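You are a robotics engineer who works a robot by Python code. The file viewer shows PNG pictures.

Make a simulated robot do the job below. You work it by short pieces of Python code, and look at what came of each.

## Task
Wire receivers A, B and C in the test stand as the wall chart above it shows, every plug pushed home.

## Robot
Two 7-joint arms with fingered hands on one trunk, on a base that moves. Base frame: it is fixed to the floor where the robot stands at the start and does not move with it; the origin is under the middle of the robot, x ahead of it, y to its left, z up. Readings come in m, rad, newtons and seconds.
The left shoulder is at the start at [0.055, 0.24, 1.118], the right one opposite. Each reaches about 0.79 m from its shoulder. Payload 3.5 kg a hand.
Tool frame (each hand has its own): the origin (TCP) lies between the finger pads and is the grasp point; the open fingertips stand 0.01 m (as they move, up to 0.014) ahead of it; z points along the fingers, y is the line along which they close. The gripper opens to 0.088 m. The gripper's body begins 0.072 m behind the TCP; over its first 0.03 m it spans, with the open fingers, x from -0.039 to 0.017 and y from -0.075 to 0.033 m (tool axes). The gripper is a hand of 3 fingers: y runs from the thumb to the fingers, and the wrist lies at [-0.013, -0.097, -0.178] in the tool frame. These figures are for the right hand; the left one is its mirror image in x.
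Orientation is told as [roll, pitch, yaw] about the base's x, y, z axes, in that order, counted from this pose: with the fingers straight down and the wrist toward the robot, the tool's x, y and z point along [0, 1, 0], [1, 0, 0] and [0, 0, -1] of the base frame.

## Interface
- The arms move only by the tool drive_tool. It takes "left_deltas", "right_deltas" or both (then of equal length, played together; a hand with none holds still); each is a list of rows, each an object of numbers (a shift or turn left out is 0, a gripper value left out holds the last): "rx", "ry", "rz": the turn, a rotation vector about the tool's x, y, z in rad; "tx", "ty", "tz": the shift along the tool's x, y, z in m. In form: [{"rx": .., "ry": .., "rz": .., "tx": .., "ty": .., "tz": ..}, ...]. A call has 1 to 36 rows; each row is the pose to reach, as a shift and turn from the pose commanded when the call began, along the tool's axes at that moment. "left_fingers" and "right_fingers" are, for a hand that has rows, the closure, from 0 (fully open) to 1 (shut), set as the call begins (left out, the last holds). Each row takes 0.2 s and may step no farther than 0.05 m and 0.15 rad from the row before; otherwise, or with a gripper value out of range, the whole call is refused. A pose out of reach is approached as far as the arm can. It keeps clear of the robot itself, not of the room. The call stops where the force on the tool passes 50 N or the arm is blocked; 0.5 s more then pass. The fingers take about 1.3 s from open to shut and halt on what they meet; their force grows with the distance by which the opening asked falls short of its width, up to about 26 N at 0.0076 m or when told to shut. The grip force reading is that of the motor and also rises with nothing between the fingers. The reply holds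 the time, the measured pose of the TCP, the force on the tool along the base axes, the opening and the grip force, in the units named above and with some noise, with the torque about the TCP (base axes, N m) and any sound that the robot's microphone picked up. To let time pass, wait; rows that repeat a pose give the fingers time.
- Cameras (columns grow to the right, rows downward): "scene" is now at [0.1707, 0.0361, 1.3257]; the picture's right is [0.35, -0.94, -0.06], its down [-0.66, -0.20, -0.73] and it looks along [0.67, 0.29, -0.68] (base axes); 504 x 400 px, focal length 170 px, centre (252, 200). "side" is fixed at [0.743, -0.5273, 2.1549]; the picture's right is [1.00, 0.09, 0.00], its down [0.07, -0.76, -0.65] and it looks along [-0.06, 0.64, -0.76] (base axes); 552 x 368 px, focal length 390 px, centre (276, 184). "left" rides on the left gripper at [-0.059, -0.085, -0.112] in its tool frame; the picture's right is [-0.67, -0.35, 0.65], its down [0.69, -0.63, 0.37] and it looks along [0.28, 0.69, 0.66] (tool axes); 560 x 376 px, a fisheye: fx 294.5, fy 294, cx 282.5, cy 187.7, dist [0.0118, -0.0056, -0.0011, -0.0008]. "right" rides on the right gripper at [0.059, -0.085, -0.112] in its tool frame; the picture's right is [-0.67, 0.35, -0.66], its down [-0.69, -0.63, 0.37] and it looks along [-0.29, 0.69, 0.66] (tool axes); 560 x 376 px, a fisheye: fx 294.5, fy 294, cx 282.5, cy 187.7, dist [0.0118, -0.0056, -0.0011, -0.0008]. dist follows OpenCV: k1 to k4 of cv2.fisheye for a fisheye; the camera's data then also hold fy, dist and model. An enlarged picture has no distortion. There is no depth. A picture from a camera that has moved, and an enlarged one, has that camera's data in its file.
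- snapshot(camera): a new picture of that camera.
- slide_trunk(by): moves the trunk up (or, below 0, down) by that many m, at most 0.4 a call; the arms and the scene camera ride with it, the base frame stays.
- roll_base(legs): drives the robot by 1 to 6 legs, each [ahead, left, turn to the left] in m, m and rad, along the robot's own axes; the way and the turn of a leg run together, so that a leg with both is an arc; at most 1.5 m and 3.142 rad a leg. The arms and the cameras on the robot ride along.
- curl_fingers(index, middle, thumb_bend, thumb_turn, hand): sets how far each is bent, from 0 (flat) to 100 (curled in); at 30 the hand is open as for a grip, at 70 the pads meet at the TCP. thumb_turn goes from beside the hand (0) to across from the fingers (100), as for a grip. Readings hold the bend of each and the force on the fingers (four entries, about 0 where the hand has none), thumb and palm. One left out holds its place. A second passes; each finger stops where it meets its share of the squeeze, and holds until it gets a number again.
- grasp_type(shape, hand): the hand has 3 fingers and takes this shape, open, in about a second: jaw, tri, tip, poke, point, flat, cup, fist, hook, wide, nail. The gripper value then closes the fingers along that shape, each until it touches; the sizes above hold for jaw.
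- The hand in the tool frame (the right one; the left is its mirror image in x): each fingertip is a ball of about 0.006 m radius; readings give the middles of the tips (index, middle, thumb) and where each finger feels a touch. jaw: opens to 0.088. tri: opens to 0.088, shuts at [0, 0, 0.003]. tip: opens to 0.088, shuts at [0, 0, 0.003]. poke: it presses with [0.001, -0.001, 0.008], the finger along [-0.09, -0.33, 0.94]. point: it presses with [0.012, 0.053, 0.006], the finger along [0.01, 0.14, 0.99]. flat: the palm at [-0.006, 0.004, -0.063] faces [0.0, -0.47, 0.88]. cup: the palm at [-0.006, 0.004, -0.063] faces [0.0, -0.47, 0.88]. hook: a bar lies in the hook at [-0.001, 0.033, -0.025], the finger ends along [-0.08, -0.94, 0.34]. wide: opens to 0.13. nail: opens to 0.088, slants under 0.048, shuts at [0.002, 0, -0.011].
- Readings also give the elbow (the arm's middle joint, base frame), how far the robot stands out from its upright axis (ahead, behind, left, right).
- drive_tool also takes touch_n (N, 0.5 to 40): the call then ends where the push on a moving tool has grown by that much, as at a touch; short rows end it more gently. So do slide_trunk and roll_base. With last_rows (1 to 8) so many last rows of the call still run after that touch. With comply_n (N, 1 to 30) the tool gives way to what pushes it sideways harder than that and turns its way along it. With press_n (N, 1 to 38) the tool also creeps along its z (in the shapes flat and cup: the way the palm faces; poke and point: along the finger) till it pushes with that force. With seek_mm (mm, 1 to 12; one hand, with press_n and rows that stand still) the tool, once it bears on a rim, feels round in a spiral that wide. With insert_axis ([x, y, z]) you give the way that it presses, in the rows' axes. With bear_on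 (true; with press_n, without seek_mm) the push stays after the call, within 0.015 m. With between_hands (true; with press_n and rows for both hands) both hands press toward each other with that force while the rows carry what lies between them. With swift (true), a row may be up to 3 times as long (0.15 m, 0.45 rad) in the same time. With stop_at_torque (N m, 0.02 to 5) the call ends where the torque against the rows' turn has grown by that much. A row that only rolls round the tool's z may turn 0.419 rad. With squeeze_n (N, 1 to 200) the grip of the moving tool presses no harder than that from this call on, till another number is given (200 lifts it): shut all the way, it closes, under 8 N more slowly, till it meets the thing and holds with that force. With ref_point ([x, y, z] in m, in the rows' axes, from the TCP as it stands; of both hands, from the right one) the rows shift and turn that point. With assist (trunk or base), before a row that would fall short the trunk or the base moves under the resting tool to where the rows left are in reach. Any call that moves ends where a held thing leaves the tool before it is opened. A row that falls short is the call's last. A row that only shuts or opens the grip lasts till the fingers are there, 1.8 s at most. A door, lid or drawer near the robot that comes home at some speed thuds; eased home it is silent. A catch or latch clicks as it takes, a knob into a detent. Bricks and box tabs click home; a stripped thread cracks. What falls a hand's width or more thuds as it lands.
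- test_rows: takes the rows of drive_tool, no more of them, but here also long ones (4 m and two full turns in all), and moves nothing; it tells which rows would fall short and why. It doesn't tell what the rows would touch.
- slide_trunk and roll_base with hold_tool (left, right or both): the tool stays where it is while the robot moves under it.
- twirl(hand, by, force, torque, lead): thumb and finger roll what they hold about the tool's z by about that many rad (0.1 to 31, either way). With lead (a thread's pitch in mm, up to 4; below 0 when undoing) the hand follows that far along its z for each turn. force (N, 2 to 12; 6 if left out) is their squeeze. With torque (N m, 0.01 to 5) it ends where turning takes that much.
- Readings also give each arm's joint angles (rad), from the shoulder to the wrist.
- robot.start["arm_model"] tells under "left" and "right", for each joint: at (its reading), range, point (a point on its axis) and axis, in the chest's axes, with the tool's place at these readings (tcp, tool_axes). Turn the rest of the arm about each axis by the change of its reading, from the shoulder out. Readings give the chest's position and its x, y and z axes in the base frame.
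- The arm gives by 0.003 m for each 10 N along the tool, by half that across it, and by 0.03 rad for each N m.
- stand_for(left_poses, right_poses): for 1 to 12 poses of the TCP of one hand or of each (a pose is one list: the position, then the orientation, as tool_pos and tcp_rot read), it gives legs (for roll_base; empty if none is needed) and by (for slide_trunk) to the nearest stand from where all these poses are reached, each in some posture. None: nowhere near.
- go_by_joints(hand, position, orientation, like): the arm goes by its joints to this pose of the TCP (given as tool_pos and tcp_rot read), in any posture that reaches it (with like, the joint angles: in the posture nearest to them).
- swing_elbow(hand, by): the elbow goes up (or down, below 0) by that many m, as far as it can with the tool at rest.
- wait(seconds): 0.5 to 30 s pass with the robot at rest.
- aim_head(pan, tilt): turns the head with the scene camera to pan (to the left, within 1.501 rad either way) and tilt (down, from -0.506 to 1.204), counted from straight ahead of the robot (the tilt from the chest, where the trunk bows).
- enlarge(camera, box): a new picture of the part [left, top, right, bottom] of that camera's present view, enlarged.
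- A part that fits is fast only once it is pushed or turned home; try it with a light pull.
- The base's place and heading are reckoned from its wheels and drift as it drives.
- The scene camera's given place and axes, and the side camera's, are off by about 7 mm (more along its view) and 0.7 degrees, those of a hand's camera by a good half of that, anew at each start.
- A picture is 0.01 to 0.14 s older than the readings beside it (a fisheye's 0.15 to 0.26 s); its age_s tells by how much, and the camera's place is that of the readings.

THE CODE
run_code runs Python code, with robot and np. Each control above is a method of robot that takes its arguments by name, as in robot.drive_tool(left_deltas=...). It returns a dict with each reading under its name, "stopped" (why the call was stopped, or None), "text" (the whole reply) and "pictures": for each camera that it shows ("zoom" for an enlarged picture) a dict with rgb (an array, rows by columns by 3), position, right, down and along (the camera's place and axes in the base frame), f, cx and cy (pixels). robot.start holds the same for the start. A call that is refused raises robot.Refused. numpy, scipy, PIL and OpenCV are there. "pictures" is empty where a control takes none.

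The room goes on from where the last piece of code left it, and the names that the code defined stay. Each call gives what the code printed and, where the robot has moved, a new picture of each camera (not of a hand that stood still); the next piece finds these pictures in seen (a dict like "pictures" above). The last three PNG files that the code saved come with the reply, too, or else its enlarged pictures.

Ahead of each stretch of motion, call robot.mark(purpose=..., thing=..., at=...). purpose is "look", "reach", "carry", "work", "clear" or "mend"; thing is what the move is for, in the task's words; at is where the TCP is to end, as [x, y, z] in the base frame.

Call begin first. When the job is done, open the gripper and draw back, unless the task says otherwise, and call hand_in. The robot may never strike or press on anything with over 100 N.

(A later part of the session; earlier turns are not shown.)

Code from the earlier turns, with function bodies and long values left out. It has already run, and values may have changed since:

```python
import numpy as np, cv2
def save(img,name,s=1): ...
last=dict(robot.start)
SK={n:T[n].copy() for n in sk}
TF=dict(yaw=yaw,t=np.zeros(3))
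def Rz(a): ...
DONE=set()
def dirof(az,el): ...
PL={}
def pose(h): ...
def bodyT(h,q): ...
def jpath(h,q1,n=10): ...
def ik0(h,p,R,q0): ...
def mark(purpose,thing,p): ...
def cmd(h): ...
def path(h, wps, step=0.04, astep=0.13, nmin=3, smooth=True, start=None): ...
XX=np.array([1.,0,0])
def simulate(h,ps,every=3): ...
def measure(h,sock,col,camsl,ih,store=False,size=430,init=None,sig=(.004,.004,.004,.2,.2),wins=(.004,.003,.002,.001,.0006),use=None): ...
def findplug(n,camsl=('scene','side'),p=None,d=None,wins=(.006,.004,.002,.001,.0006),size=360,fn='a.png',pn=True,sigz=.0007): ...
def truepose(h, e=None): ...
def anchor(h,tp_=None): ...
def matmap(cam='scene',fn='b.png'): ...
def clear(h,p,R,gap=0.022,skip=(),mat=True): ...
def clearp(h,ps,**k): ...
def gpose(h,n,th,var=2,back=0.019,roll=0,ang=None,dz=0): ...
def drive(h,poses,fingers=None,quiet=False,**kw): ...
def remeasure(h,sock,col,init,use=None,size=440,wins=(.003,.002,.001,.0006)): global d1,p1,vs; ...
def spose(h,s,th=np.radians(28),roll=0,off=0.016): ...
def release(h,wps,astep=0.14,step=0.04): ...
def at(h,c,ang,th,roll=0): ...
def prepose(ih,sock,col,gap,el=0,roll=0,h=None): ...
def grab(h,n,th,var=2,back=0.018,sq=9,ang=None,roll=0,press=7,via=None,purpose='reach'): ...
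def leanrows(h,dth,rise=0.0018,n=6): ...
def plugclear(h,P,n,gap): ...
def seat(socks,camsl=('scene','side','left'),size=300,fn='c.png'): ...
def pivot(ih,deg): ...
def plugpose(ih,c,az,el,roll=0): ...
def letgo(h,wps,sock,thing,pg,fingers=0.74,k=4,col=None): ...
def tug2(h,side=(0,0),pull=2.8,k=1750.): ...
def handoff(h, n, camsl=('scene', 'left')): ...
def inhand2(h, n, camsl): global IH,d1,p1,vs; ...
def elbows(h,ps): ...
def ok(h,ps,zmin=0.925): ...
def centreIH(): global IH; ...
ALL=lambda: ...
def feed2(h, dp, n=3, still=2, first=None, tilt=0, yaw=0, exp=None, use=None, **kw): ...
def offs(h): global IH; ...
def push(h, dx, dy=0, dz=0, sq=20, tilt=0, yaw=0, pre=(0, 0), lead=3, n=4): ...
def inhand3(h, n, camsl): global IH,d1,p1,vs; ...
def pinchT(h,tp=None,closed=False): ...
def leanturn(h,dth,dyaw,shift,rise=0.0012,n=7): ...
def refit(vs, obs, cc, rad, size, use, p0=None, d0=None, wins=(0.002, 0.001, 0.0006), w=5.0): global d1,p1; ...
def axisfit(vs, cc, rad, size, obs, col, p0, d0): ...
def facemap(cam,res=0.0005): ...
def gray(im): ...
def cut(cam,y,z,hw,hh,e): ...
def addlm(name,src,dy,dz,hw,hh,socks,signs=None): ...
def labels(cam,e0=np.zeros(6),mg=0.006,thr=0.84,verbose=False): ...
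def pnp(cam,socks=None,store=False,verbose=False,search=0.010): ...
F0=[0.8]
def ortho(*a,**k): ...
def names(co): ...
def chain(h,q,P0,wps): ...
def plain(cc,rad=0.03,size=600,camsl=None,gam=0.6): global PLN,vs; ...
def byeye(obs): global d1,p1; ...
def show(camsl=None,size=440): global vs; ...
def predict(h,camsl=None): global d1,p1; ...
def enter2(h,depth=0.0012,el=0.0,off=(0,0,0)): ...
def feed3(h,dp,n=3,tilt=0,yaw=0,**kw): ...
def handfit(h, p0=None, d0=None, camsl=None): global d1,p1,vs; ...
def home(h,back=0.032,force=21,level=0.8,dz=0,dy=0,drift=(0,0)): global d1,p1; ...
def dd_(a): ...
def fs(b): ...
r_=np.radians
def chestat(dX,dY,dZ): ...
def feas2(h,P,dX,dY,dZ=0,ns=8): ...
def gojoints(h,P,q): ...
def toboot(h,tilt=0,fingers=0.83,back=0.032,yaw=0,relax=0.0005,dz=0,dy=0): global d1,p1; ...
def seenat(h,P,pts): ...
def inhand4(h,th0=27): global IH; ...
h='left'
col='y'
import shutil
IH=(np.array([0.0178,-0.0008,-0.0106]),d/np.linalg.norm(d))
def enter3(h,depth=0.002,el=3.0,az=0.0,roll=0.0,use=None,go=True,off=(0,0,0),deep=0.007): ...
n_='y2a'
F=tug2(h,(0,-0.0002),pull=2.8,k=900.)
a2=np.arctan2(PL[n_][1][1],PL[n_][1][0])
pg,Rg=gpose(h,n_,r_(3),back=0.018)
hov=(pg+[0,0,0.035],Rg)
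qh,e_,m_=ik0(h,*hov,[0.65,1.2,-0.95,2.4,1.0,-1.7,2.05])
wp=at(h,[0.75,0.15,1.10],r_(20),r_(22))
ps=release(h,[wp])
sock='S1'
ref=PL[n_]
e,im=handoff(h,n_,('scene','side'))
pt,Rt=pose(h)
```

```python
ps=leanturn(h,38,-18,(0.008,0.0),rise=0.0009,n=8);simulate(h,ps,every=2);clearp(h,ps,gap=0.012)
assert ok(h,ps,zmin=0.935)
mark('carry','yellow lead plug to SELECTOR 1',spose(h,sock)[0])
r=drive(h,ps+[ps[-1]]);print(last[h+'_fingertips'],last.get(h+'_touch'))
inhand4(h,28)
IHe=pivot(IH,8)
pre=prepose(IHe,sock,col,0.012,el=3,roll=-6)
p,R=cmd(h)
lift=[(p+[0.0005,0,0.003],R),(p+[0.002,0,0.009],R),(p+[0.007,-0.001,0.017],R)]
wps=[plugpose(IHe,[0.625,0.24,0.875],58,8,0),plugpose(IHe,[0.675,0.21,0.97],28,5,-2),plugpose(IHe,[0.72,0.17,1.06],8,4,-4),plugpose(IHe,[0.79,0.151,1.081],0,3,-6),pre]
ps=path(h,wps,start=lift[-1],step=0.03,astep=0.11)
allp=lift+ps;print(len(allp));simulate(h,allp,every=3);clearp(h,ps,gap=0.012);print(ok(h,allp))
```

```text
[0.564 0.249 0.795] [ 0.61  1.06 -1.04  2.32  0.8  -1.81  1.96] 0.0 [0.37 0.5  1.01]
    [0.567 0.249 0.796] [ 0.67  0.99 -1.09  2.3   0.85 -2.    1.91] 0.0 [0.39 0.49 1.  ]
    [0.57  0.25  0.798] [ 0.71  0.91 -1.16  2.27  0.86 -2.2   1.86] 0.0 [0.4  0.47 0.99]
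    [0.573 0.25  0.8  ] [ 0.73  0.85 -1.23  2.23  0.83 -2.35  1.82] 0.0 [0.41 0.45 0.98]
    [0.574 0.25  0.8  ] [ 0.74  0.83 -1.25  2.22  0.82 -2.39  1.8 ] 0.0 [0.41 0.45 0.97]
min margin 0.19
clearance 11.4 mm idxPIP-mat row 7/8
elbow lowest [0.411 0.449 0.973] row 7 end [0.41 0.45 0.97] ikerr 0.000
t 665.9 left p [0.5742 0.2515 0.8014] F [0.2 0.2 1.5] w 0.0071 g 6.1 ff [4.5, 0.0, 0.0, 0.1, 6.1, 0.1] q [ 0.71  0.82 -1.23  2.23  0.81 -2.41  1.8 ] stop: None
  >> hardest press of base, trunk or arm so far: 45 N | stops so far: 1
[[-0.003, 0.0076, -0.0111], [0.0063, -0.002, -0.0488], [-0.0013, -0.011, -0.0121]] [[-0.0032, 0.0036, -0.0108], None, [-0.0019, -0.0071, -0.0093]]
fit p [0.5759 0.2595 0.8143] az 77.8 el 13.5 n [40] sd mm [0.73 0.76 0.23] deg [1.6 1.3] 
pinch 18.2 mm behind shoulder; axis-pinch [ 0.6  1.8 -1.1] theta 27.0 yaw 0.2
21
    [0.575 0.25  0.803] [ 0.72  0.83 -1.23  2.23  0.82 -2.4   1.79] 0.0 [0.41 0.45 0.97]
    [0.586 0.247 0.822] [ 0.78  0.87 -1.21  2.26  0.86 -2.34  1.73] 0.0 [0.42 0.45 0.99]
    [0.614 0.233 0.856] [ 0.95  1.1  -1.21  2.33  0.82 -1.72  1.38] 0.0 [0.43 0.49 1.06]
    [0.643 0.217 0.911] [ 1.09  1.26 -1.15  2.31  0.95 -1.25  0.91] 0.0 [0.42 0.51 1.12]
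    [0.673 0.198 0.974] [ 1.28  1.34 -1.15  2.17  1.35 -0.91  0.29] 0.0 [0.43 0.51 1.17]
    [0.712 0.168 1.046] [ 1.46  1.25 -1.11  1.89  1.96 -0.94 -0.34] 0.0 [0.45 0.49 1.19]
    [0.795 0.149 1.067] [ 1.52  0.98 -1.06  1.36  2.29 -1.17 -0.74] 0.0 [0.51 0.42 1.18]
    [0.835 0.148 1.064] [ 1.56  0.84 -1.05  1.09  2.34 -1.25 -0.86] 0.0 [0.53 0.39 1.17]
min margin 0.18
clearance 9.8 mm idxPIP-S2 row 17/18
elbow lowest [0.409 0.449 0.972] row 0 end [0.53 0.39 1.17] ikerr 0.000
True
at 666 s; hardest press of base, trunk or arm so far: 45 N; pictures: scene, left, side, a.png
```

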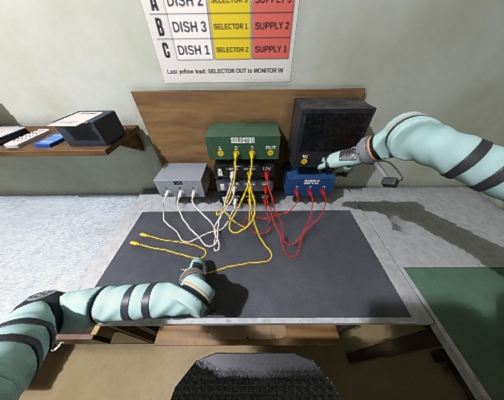

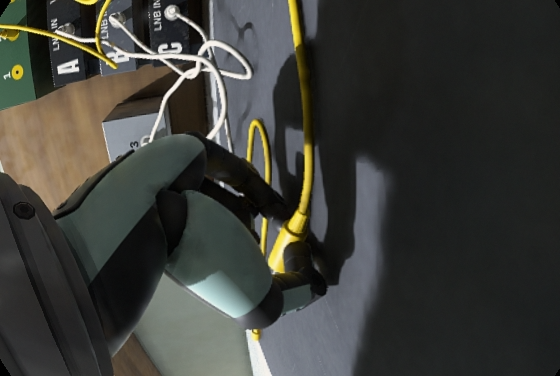

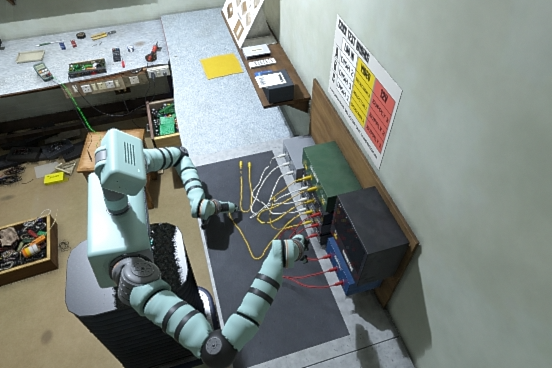

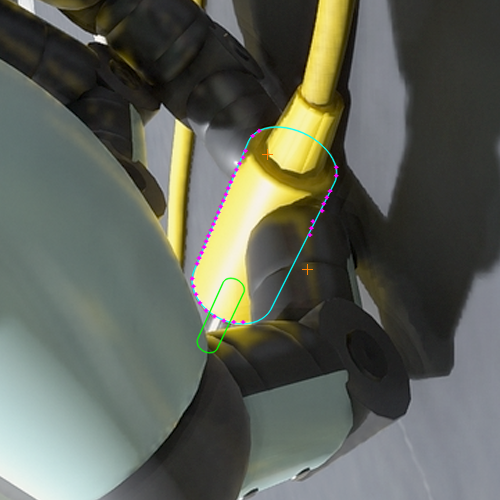

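```python
r=drive(h,lift,squeeze_n=9);t=np.array(last[h+'_fingertips']);sep=np.linalg.norm(t[0]-t[2]);print(sep,last.get(h+'_touch'))
if sep>0.0165 and min(last[h+'_finger forces'][0],last[h+'_finger forces'][4])>3:
    r=drive(h,ps+[ps[-1]],squeeze_n=10);print(last[h+'_fingertips'],last.get(h+'_touch'))
    p1,d1,vs=measure(h,sock,col,ALL(),IHe,use=(h,'scene','right'))
```

```text
t 667.1 left p [0.5813 0.2498 0.8165] F [ 0.2  0.4 -0.1] w 0.0065 g 8.8 ff [7.0, 0.0, 0.1, 0.0, 7.3, 0.0] q [ 0.74  0.83 -1.2   2.25  0.87 -2.45  1.8 ] stop: None
  >> hardest press of base, trunk or arm so far: 45 N | stops so far: 1
0.01811132242548843 [[-0.0028, 0.0046, -0.0111], None, [-0.0022, -0.0069, -0.0113]]
t 672.0 left p [0.8365 0.1508 1.0622] F [ 1.3  0.4 -0.3] w 0.0054 g 9.8 ff [7.7, 0.0, 0.0, 0.0, 7.7, 0.0] q [ 1.53  0.85 -0.99  1.12  2.3  -1.27 -0.83] stop: None
  >> hardest press of base, trunk or arm so far: 45 N | stops so far: 1
[[-0.003, 0.0076, -0.0111], [0.0063, -0.002, -0.0488], [-0.0023, -0.0098, -0.012]] [[-0.0031, 0.0038, -0.0112], None, [-0.0018, -0.0072, -0.0119]]
fit p [0.8475 0.1547 1.0751] az -1.0 el 4.3 n [38, 25, 52] sd mm [0.13 0.12 0.13] deg [0.4 0.4] 
tip-socket mm [-11.5   5.7  -0.4] shoulder [-24.5   5.9  -1.4] in hand [ 0.0152 -0.0024 -0.0081] [0.9512 0.0274 0.3074]
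at 672 s; hardest press of base, trunk or arm so far: 45 N; pictures: scene, left, side, a.png
```

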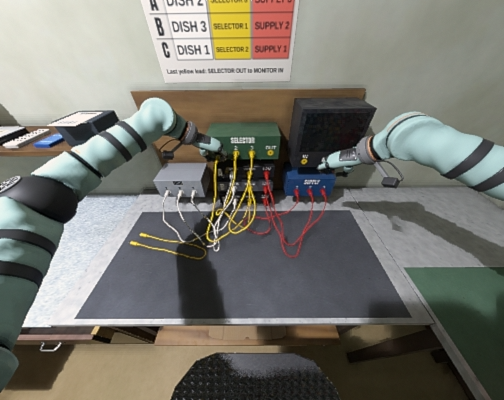

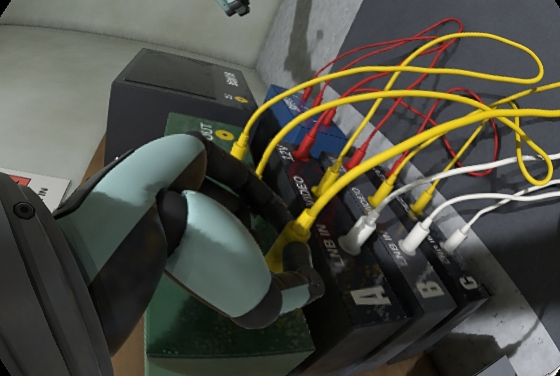

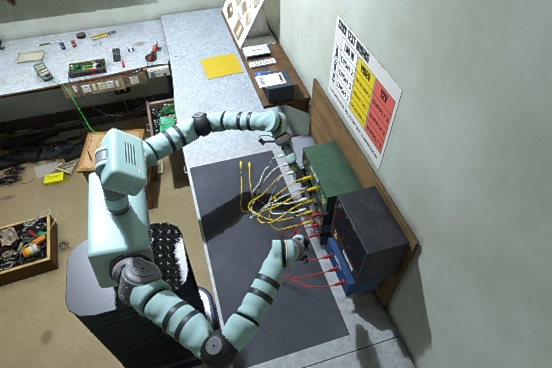

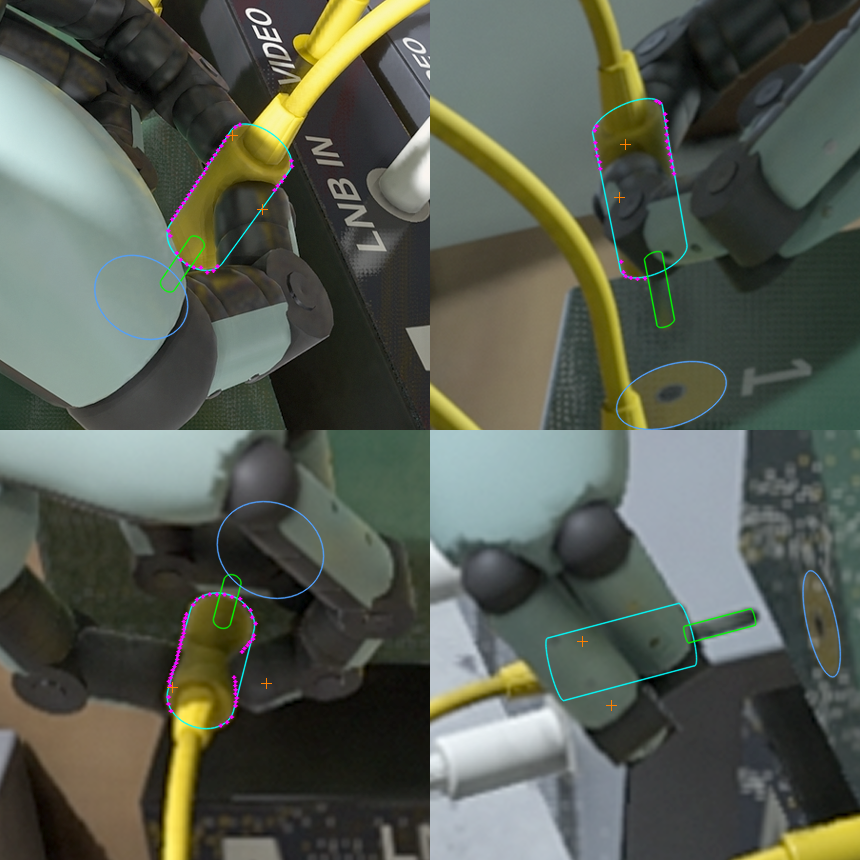

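```python
offs(h);print('reading-cmd',np.round((pose(h)[0]-cmd(h)[0])*1000,1))
print(enter3(h,depth=-0.001,el=3.5,az=0,roll=0,use=(h,'scene','right')))
print('reading-cmd',np.round((pose(h)[0]-cmd(h)[0])*1000,1))
```

```text
pinch 19.2 mm behind shoulder; axis-pinch [ 0.2 -0.2 -0.6] theta 18.0 yaw 1.1
axis-pinch (table) [-0.   0.3  0.6] pinch-socket [-43.5   6.   -3.4]
reading-cmd [ 1.2  3.2 -1.5]
clearance 6.2 mm idxPIP-S2 row 0/1
t 673.4 left p [0.8454 0.1434 1.0641] F [ 0.2 -0.4 -0.1] w 0.0054 g 10.4 ff [7.7, 0.0, 0.0, 0.1, 7.7, 0.0] q [ 1.55  0.8  -0.99  1.04  2.3  -1.29 -0.83] stop: None
  >> hardest press of base, trunk or arm so far: 45 N | stops so far: 1
[[-0.003, 0.0076, -0.0111], [0.0063, -0.002, -0.0488], [-0.0023, -0.0098, -0.012]] [[-0.0035, 0.0044, -0.011], None, [-0.0026, -0.0071, -0.0126]]
fit p [0.858  0.1485 1.0766] az 0.8 el 6.0 n [34, 16, 52] sd mm [0.17 0.13 0.16] deg [0.5 0.5] 
tip-socket mm [-1.  -0.1  1.5] shoulder [-14.   -0.3   0.2] in hand [ 0.0166 -0.0034 -0.0074] [0.9642 0.0155 0.2648]
True
reading-cmd [-0.3  1.9 -0.3]
at 673 s; hardest press of base, trunk or arm so far: 45 N; pictures: scene, left, side, a.png
```

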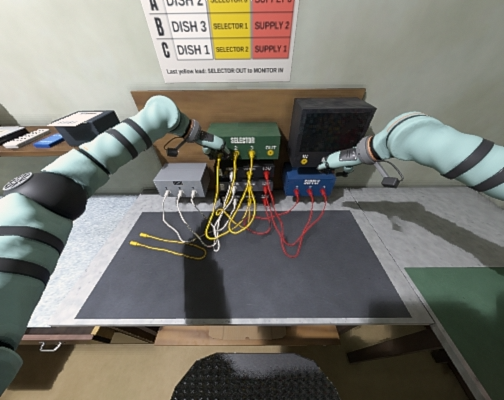

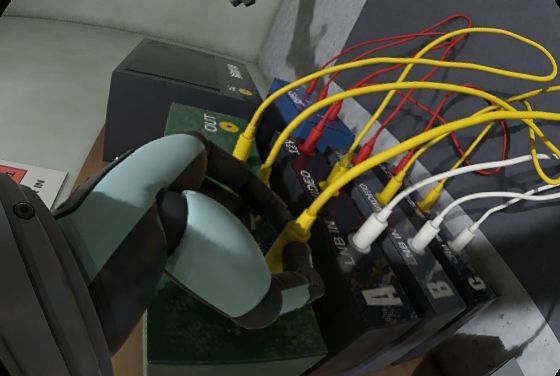

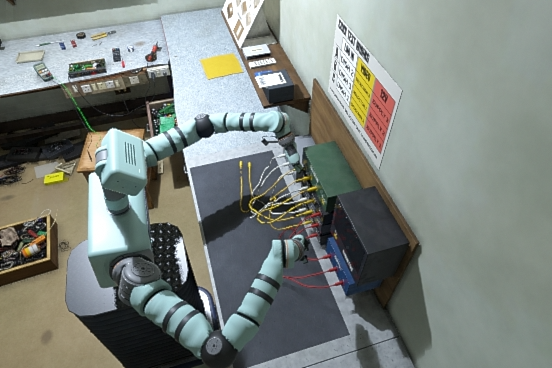

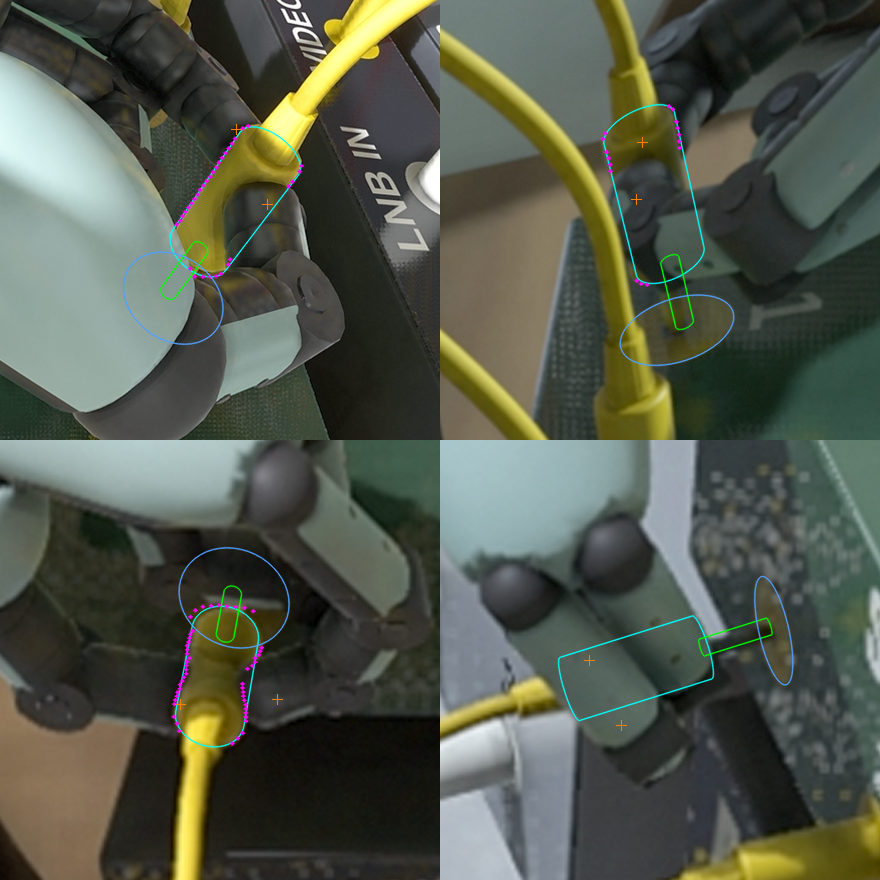

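```python
plain(SK[sock]-XX*0.006,rad=0.016,size=600,camsl=('right','side'),gam=0.5)
```

```text
['right', 'side']
at 673 s; hardest press of base, trunk or arm so far: 45 N; pictures: a.png
```

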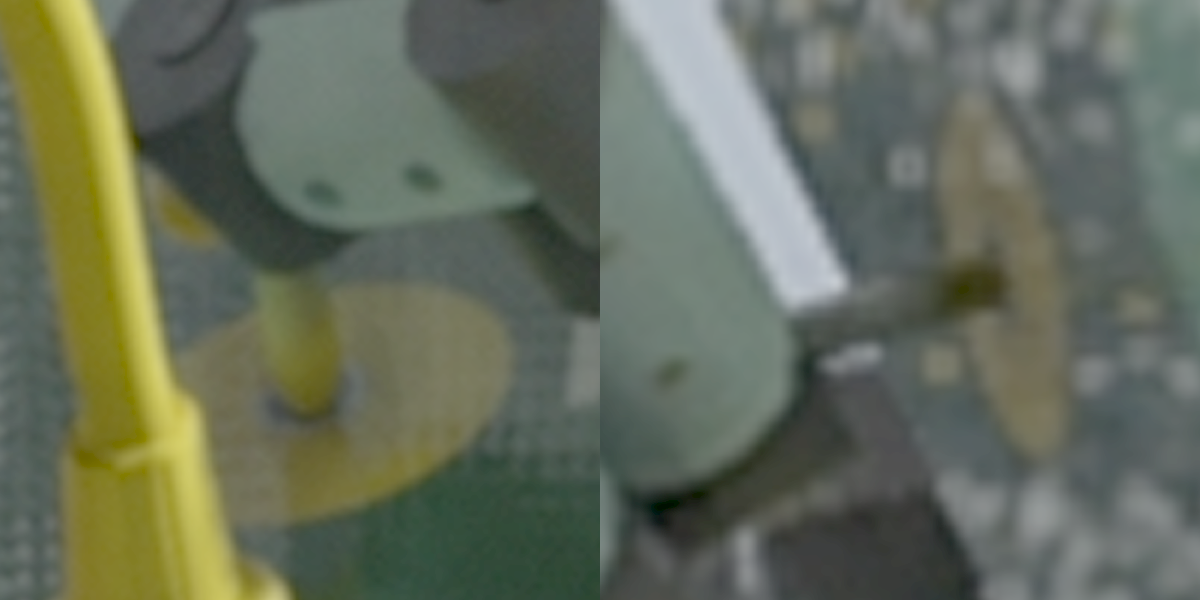

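```python
F0[0]=0;p1=SK[sock]+[-0.0138,-0.0003,-0.0006]
r=feed2(h,[0.0085,0.0006,0.0014],n=5,tilt=3,first=(0.0004,-0.0004),use=(h,'scene','right'))
print('deflection',np.round((pose(h)[0]-cmd(h)[0])*1000,1))
```

```text
clear (np.float64(0.00745474498290781), 'idxPIP', 'S2')
t 675.4 left p [0.8541 0.1467 1.0654] F [-2.6 -0.9 -0.4] w 0.0055 g 9.8 ff [9.0, 0.1, 0.1, 0.0, 8.7, 0.0] q [ 1.55  0.8  -0.98  1.03  2.26 -1.26 -0.87] stop: None
  >> hardest press of base, trunk or arm so far: 45 N | stops so far: 1
[[-0.003, 0.0076, -0.0111], [0.0063, -0.002, -0.0488], [-0.0023, -0.0098, -0.012]] [[-0.0016, 0.004, -0.0101], None, [-0.0021, -0.0072, -0.0103]]
fit p [0.8652 0.1497 1.0768] az 0.3 el 3.2 n [36, 22, 51] sd mm [0.18 0.16 0.16] deg [0.5 0.5] 
tip-socket mm [6.2 1.1 1.1] shoulder [-6.8  1.   0.4] in hand [ 0.0149 -0.0017 -0.006 ] [0.9327 0.0133 0.3604]
deflection [-0.6  4.2 -0.4]
at 675 s; hardest press of base, trunk or arm so far: 45 N; pictures: scene, left, side, a.png
```

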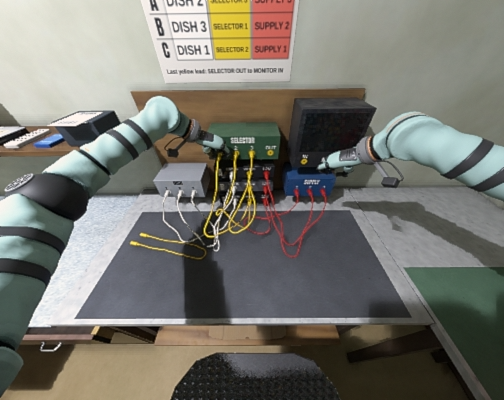

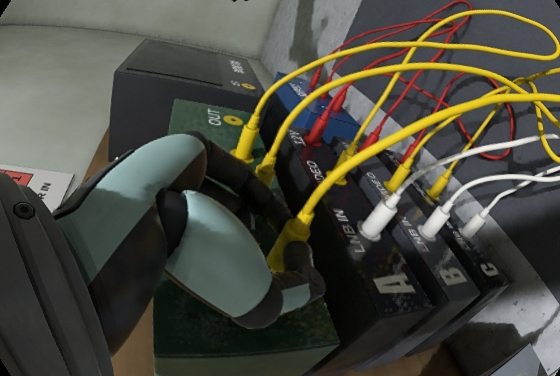

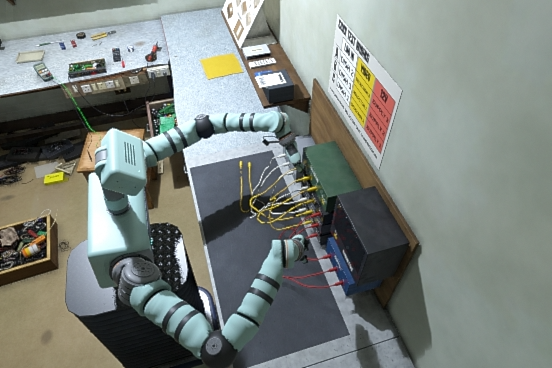

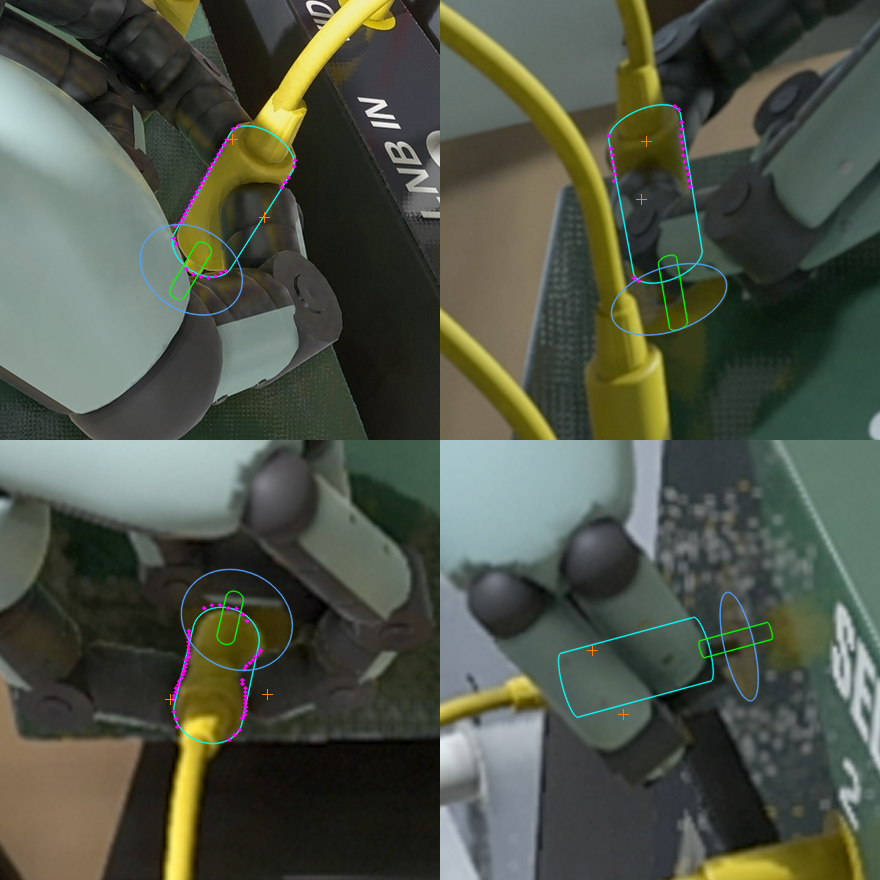

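```python
r=feed2(h,[0.004,-0.0005,0.0003],n=3,tilt=3,use=(h,'scene','right'))
print(clear(h,*truepose(h),gap=0.009,skip=('S1','S2')))
```

```text
clear (np.float64(0.007077806862554471), 'idxPIP', 'S2')
t 676.5 left p [0.857  0.1456 1.0653] F [-7.  -1.4 -1.9] w 0.0058 g 10.3 ff [9.7, 0.1, 0.0, 0.0, 9.2, 0.0] q [ 1.53  0.81 -0.97  1.07  2.21 -1.2  -0.9 ] stop: None
  >> hardest press of base, trunk or arm so far: 45 N | stops so far: 1
[[-0.003, 0.0076, -0.0111], [0.0063, -0.002, -0.0488], [-0.0038, -0.0099, -0.0122]] [[-0.0015, 0.0043, -0.0091], None, [-0.0018, -0.0067, -0.0116]]
fit p [0.8666 0.1498 1.0773] az 2.9 el 3.7 n [34, 22, 55] sd mm [0.21 0.18 0.15] deg [0.6 0.5] 
tip-socket mm [7.6 1.8 1.8] shoulder [-5.4  1.1  0.9] in hand [ 0.0143 -0.0029 -0.0066] [ 0.9166 -0.0366  0.3981]
(np.float64(0.010311607837598664), 'midPIP', 'sel')
at 677 s; hardest press of base, trunk or arm so far: 45 N; pictures: scene, left, side, a.png
```

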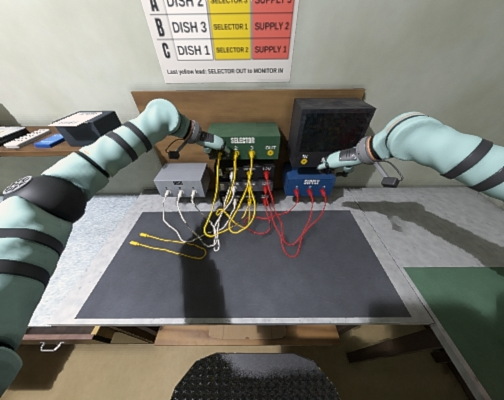

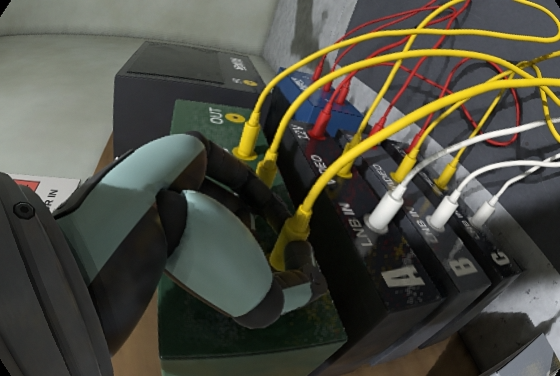

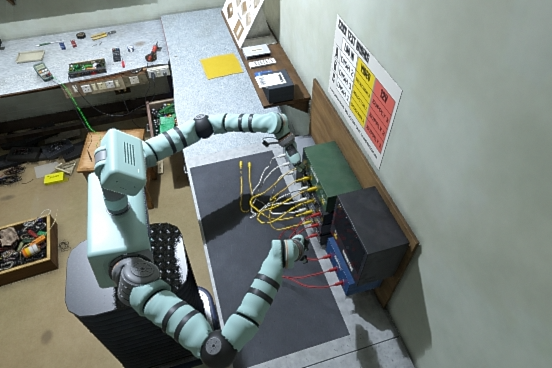

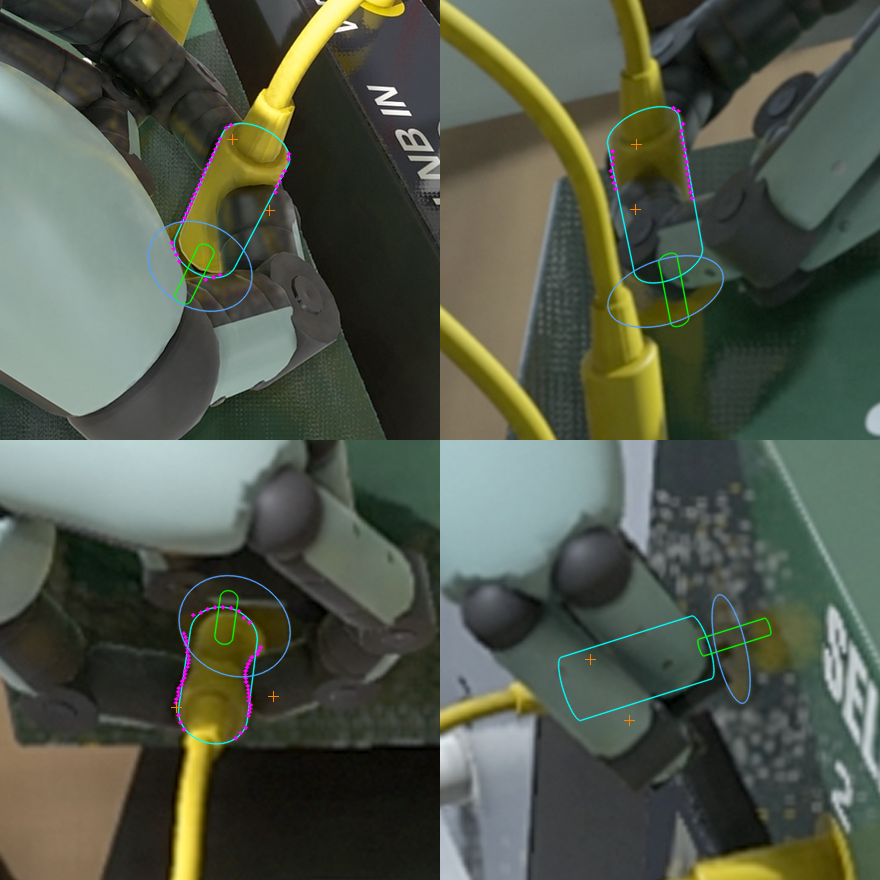

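```python
p1=SK[sock]+[-0.0053,0.0,-0.0002];d1=dirof(0,r_(2.0))
toboot(h,tilt=2,fingers=0.835,back=0.031,dz=0.0004)
remeasure(h,sock,col,(p1,d1),(h,'scene','right','side'))
c=pinchT(h,closed=True);print('pinch-socket',np.round((c-SK[sock])*1000,1),'boot',np.round((p1-0.032*d1-SK[sock])*1000,1),last[h+'_fingertips'])
```

```text
move [-17.4  -0.9   0.8]
clearance 5.8 mm idxPIP-S2 row 0/7
t 678.4 left p [0.8425 0.1445 1.0681] F [ 0.4 -0.1  0.5] w 0.0144 g 0.1 ff [0.0, 0.0, 0.1, 0.0, 0.0, 0.1] q [ 1.5   0.88 -0.97  1.23  2.15 -1.13 -0.84] stop: None
  >> hardest press of base, trunk or arm so far: 45 N | stops so far: 1
fit p [0.8663 0.1484 1.0763] az 0.3 el 2.9 n [20, 24, 35, 32] sd mm [0.11 0.18 0.13] deg [0.6 0.5] 
tip-socket mm [ 7.3 -0.2  0.5] shoulder [-5.7 -0.3 -0.2] in hand [ 0.025  -0.0028  0.0044] [0.8941 0.0075 0.4477]
pinch-socket [-37.8  -0.2  -0.9] boot [-37.7  -0.5  -1.8] [[-0.0017, 0.0131, -0.0103], [0.0068, -0.0035, -0.0402], [-0.0021, -0.0143, -0.0131]]
at 678 s; hardest press of base, trunk or arm so far: 45 N; pictures: scene, left, side, a.png
```

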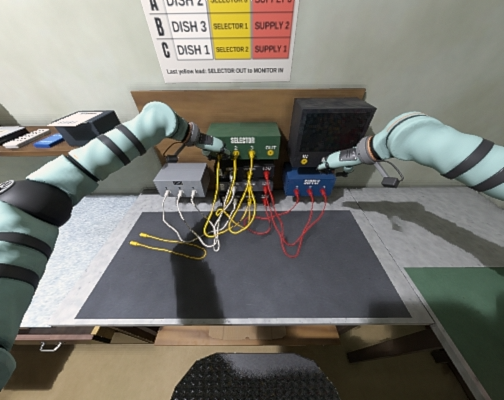

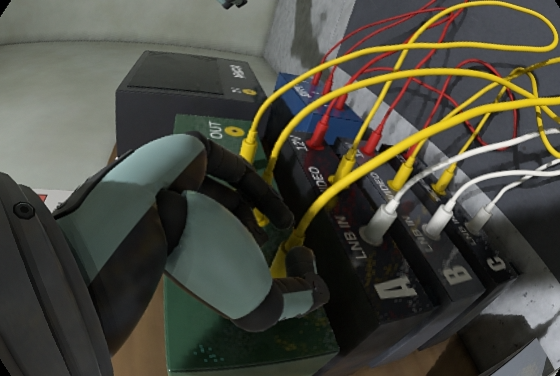

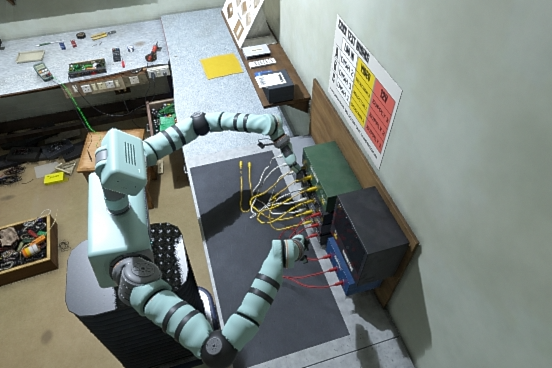

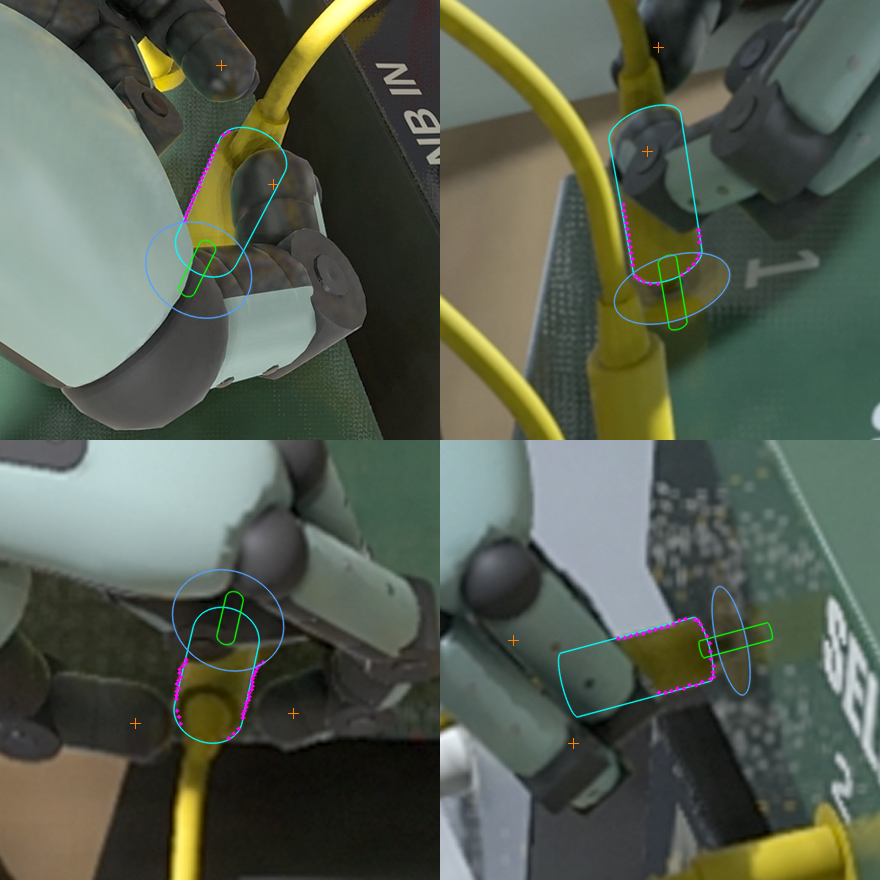

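```python
def Ft(h): return Rz(TF['yaw']).T@np.array(last[h+'_contact_force'])
p,R=cmd(h);p=p+[0,-0.0002,0.0003]
r=drive(h,[(p,R)]*4,fingers=1.0,squeeze_n=8);t=np.array(last[h+'_fingertips']);print(t[[0,2]],last.get(h+'_touch'))
r=feed3(h,[0.007,0.0004,0.0001],n=4);F=Ft(h)
if 'snap' not in r['text'] and abs(F[1])<3 and abs(F[2])<3 and F[0]>-14:
    r=feed3(h,[0.0068,0.0003+F[1]*0.0004,-0.0004+F[2]*0.0004],n=4)
if 'snap' in r['text']: p1,d1=SK[sock]-XX*0.0003,XX;show()
else: remeasure(h,sock,col,(SK[sock]-XX*0.003,XX),(h,'scene','side'))
```

```text
t 680.3 left p [0.8428 0.1448 1.0679] F [-2.   0.1 -0.3] w 0.0035 g 6.0 ff [5.6, 0.0, 0.1, 0.0, 4.4, 0.1] q [ 1.5   0.87 -0.97  1.23  2.15 -1.13 -0.84] stop: None
  >> hardest press of base, trunk or arm so far: 45 N | stops so far: 1
[[-0.0043  0.0048 -0.0114]
 [-0.0018 -0.0106 -0.0116]] [[-0.0022, 0.0013, -0.0085], None, [-0.0001, -0.0072, -0.0068]]
clear (np.float64(0.007373166509806517), 'idxPIP', 'S2')
t 681.6 left p [0.8449 0.1427 1.0684] F [-17.3  -1.1   0. ] w 0.0032 g 8.0 ff [19.4, 0.0, 0.0, 0.0, 9.1, 0.1] q [ 1.5   0.85 -0.97  1.18  2.16 -1.14 -0.86] stop: None
  >> hardest press of base, trunk or arm so far: 45 N | stops so far: 1
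[[-0.0043, 0.0042, -0.0114], [0.0071, -0.0027, -0.0494], [-0.003, -0.0109, -0.0103]] [[-0.0009, -0.0001, -0.0081], None, [-0.0017, -0.0061, -0.0096]]
fit p [0.8671 0.1485 1.0769] az -1.8 el -4.0 n [19, 27, 29] sd mm [0.16 0.21 0.23] deg [0.8 0.8] 
tip-socket mm [ 8.  -0.6 -0.4] shoulder [-4.9 -0.2  0.5] in hand [ 0.0237 -0.0048  0.003 ] [0.831  0.028  0.5556]
at 682 s; hardest press of base, trunk or arm so far: 45 N; pictures: scene, left, side, a.png
```

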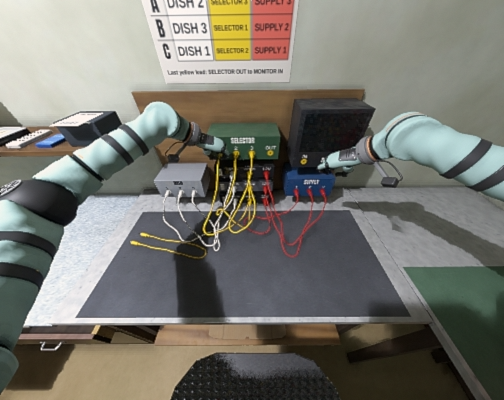

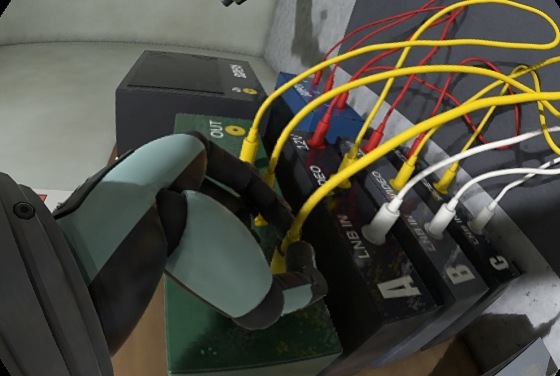

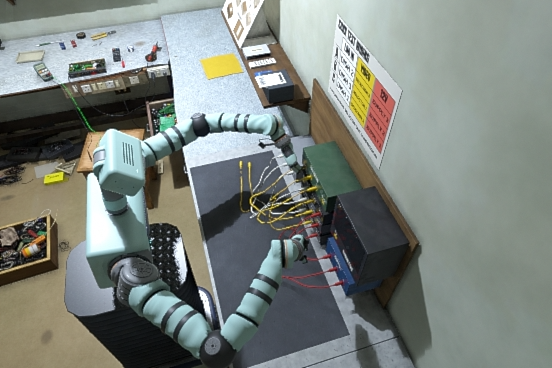

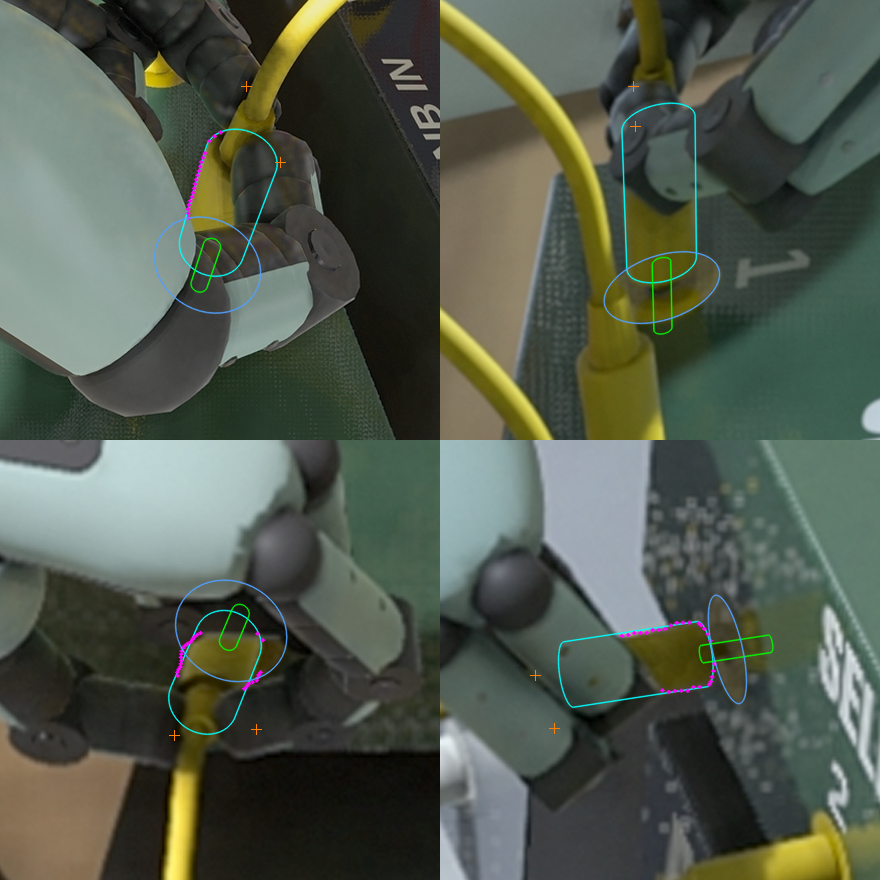

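```python
p,R=cmd(h)
ps=[(p+np.array(d)/1000,R) for d in([-1.0,-0.3,-0.9],[-1.0,-0.6,-1.8],[0,-0.7,-2.5],[1.0,-0.7,-2.5],[1.0,-0.7,-2.5],[1.0,-0.7,-2.5])]
r=drive(h,ps);print(last[h+'_fingertips'],last.get(h+'_touch'))
if 'snap' in r['text']: p1,d1=SK[sock]-XX*0.0003,XX;show()
else: remeasure(h,sock,col,(SK[sock]-XX*(0.003 if Ft(h)[0]>-13 else 0.005),XX),(h,'scene','side','right'))
print('pinch-socket',np.round((pinchT(h,closed=True)-SK[sock])*1000,1))
```

```text
t 682.9 left p [0.8481 0.1431 1.0657] F [-9.1 -0.9 -0.4] w 0.003 g 7.8 ff [13.0, 0.0, 0.0, 0.1, 8.2, 0.0] q [ 1.5   0.84 -0.97  1.17  2.15 -1.14 -0.87] stop: None
  >> heard: snap | hardest press of base, trunk or arm so far: 45 N | stops so far: 1
[[-0.0043, 0.0042, -0.0114], [0.0071, -0.0027, -0.0494], [-0.0023, -0.011, -0.0116]] [[-0.0014, 0.0003, -0.0089], None, [-0.0008, -0.007, -0.0103]]
tip-socket mm [12.7  0.   0. ] az 0.0 el 0.0
pinch-socket [-31.6  -1.2  -2.1]
at 683 s; hardest press of base, trunk or arm so far: 45 N; pictures: scene, left, side, a.png
```

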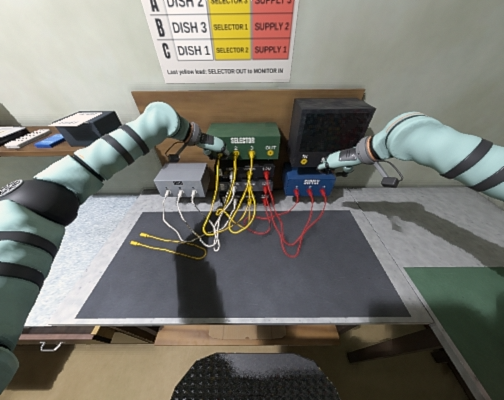

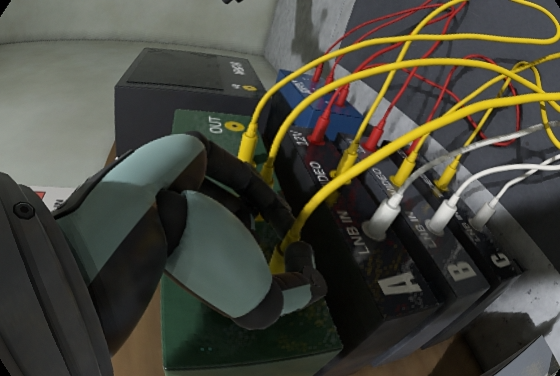

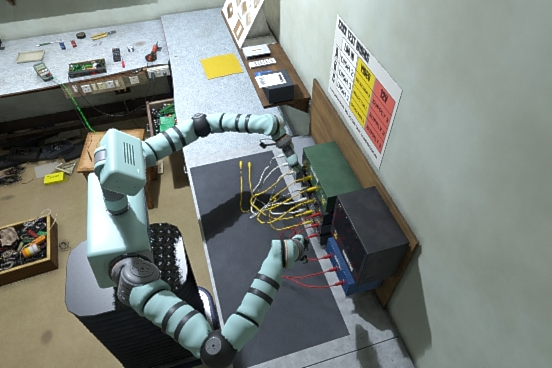

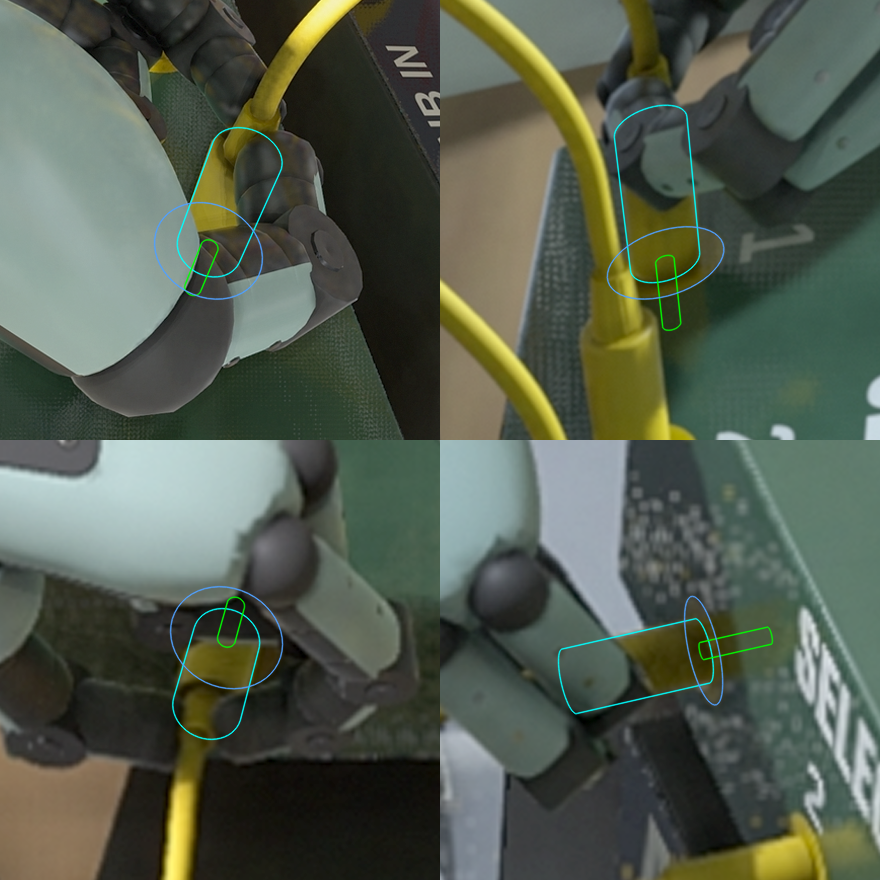

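```python
p,R=cmd(h)
r=drive(h,[(p+np.array(d)/1000,R) for d in([1.5,0,0],[2.5,0,0],[2.5,0,0],[-1,0,0.3],[-4.5,0,0.6],[-7,0,0.8],[-7,0,0.8],[-7,0,0.8])]);print(last[h+'_fingertips'])
show()
im=matmap()
for n in('y3a','y3b'): findplug(n,('scene','side'),fn=None)
st=[(0,0,0),(0,0,-0.05),(0,-0.04,-0.05),(0,-0.08,-0.05),(0,-0.08,0)]
for n in('y3a','y3b'):
  for th in(3,41):
    P=gpose('left',n,r_(th));print('left',n,th,'  '.join(fs(feas2('left',P,*s)) for s in st))
for hh,s_ in [('left','SO'),('left','MI'),('right','SO'),('right','MI')]:
    P=spose(hh,s_,th=r_(22));print('%-5s %-6s'%(hh,s_),'  '.join(fs(feas2(hh,P,*s)) for s in st))
```

```text
t 684.7 left p [0.8444 0.1445 1.0638] F [ 3.6  1.1 -0.1] w 0.0003 g 7.7 ff [4.4, 0.0, 0.1, 0.1, 5.1, 0.0] q [ 1.51  0.88 -1.    1.23  2.16 -1.11 -0.85] stop: None
  >> hardest press of base, trunk or arm so far: 45 N | stops so far: 1
[[-0.0027, 0.0035, -0.0107], [0.0071, -0.0027, -0.0494], [-0.0005, -0.0093, -0.0111]]
tip-socket mm [12.7  0.   0. ] az 0.0 el 0.0
fit p [0.6848 0.498  0.8083] az 76.9 el -0.3 n [56, 58] sd mm [0.13 0.22 0.23] deg [0.4 0.5] 
fit p [0.722  0.4789 0.8086] az 76.6 el -0.1 n [56, 58] sd mm [0.13 0.2  0.2 ] deg [0.4 0.5] 
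left y3a 3 0.93/0.19  0.76/0.10  0.88/0.11  1.02/0.61  1.17/0.77
left y3a 41 0.69/ --   0.50/ --   0.57/ --   0.67/ --   0.86/ -- 
left y3b 3 1.03/0.13  0.84/0.09  0.96/0.11  1.09/0.50  1.19/0.68
left y3b 41 0.80/ --   0.60/ --   0.66/ --   0.75/ --   0.95/ -- 
left  SO     0.34/0.35  0.64/0.64  0.79/0.79  0.88/0.89  0.72/0.73
left  MI      -- / --    -- / --    -- / --   0.46/0.46   -- / -- 
right SO     0.78/0.79  0.92/0.93  0.86/0.87  0.75/0.76  0.55/0.56
right MI     0.85/0.87  0.78/1.03  0.84/1.04  0.90/1.03  0.86/0.87
at 685 s; hardest press of base, trunk or arm so far: 45 N; pictures: scene, left, side, a.png, b.png
```

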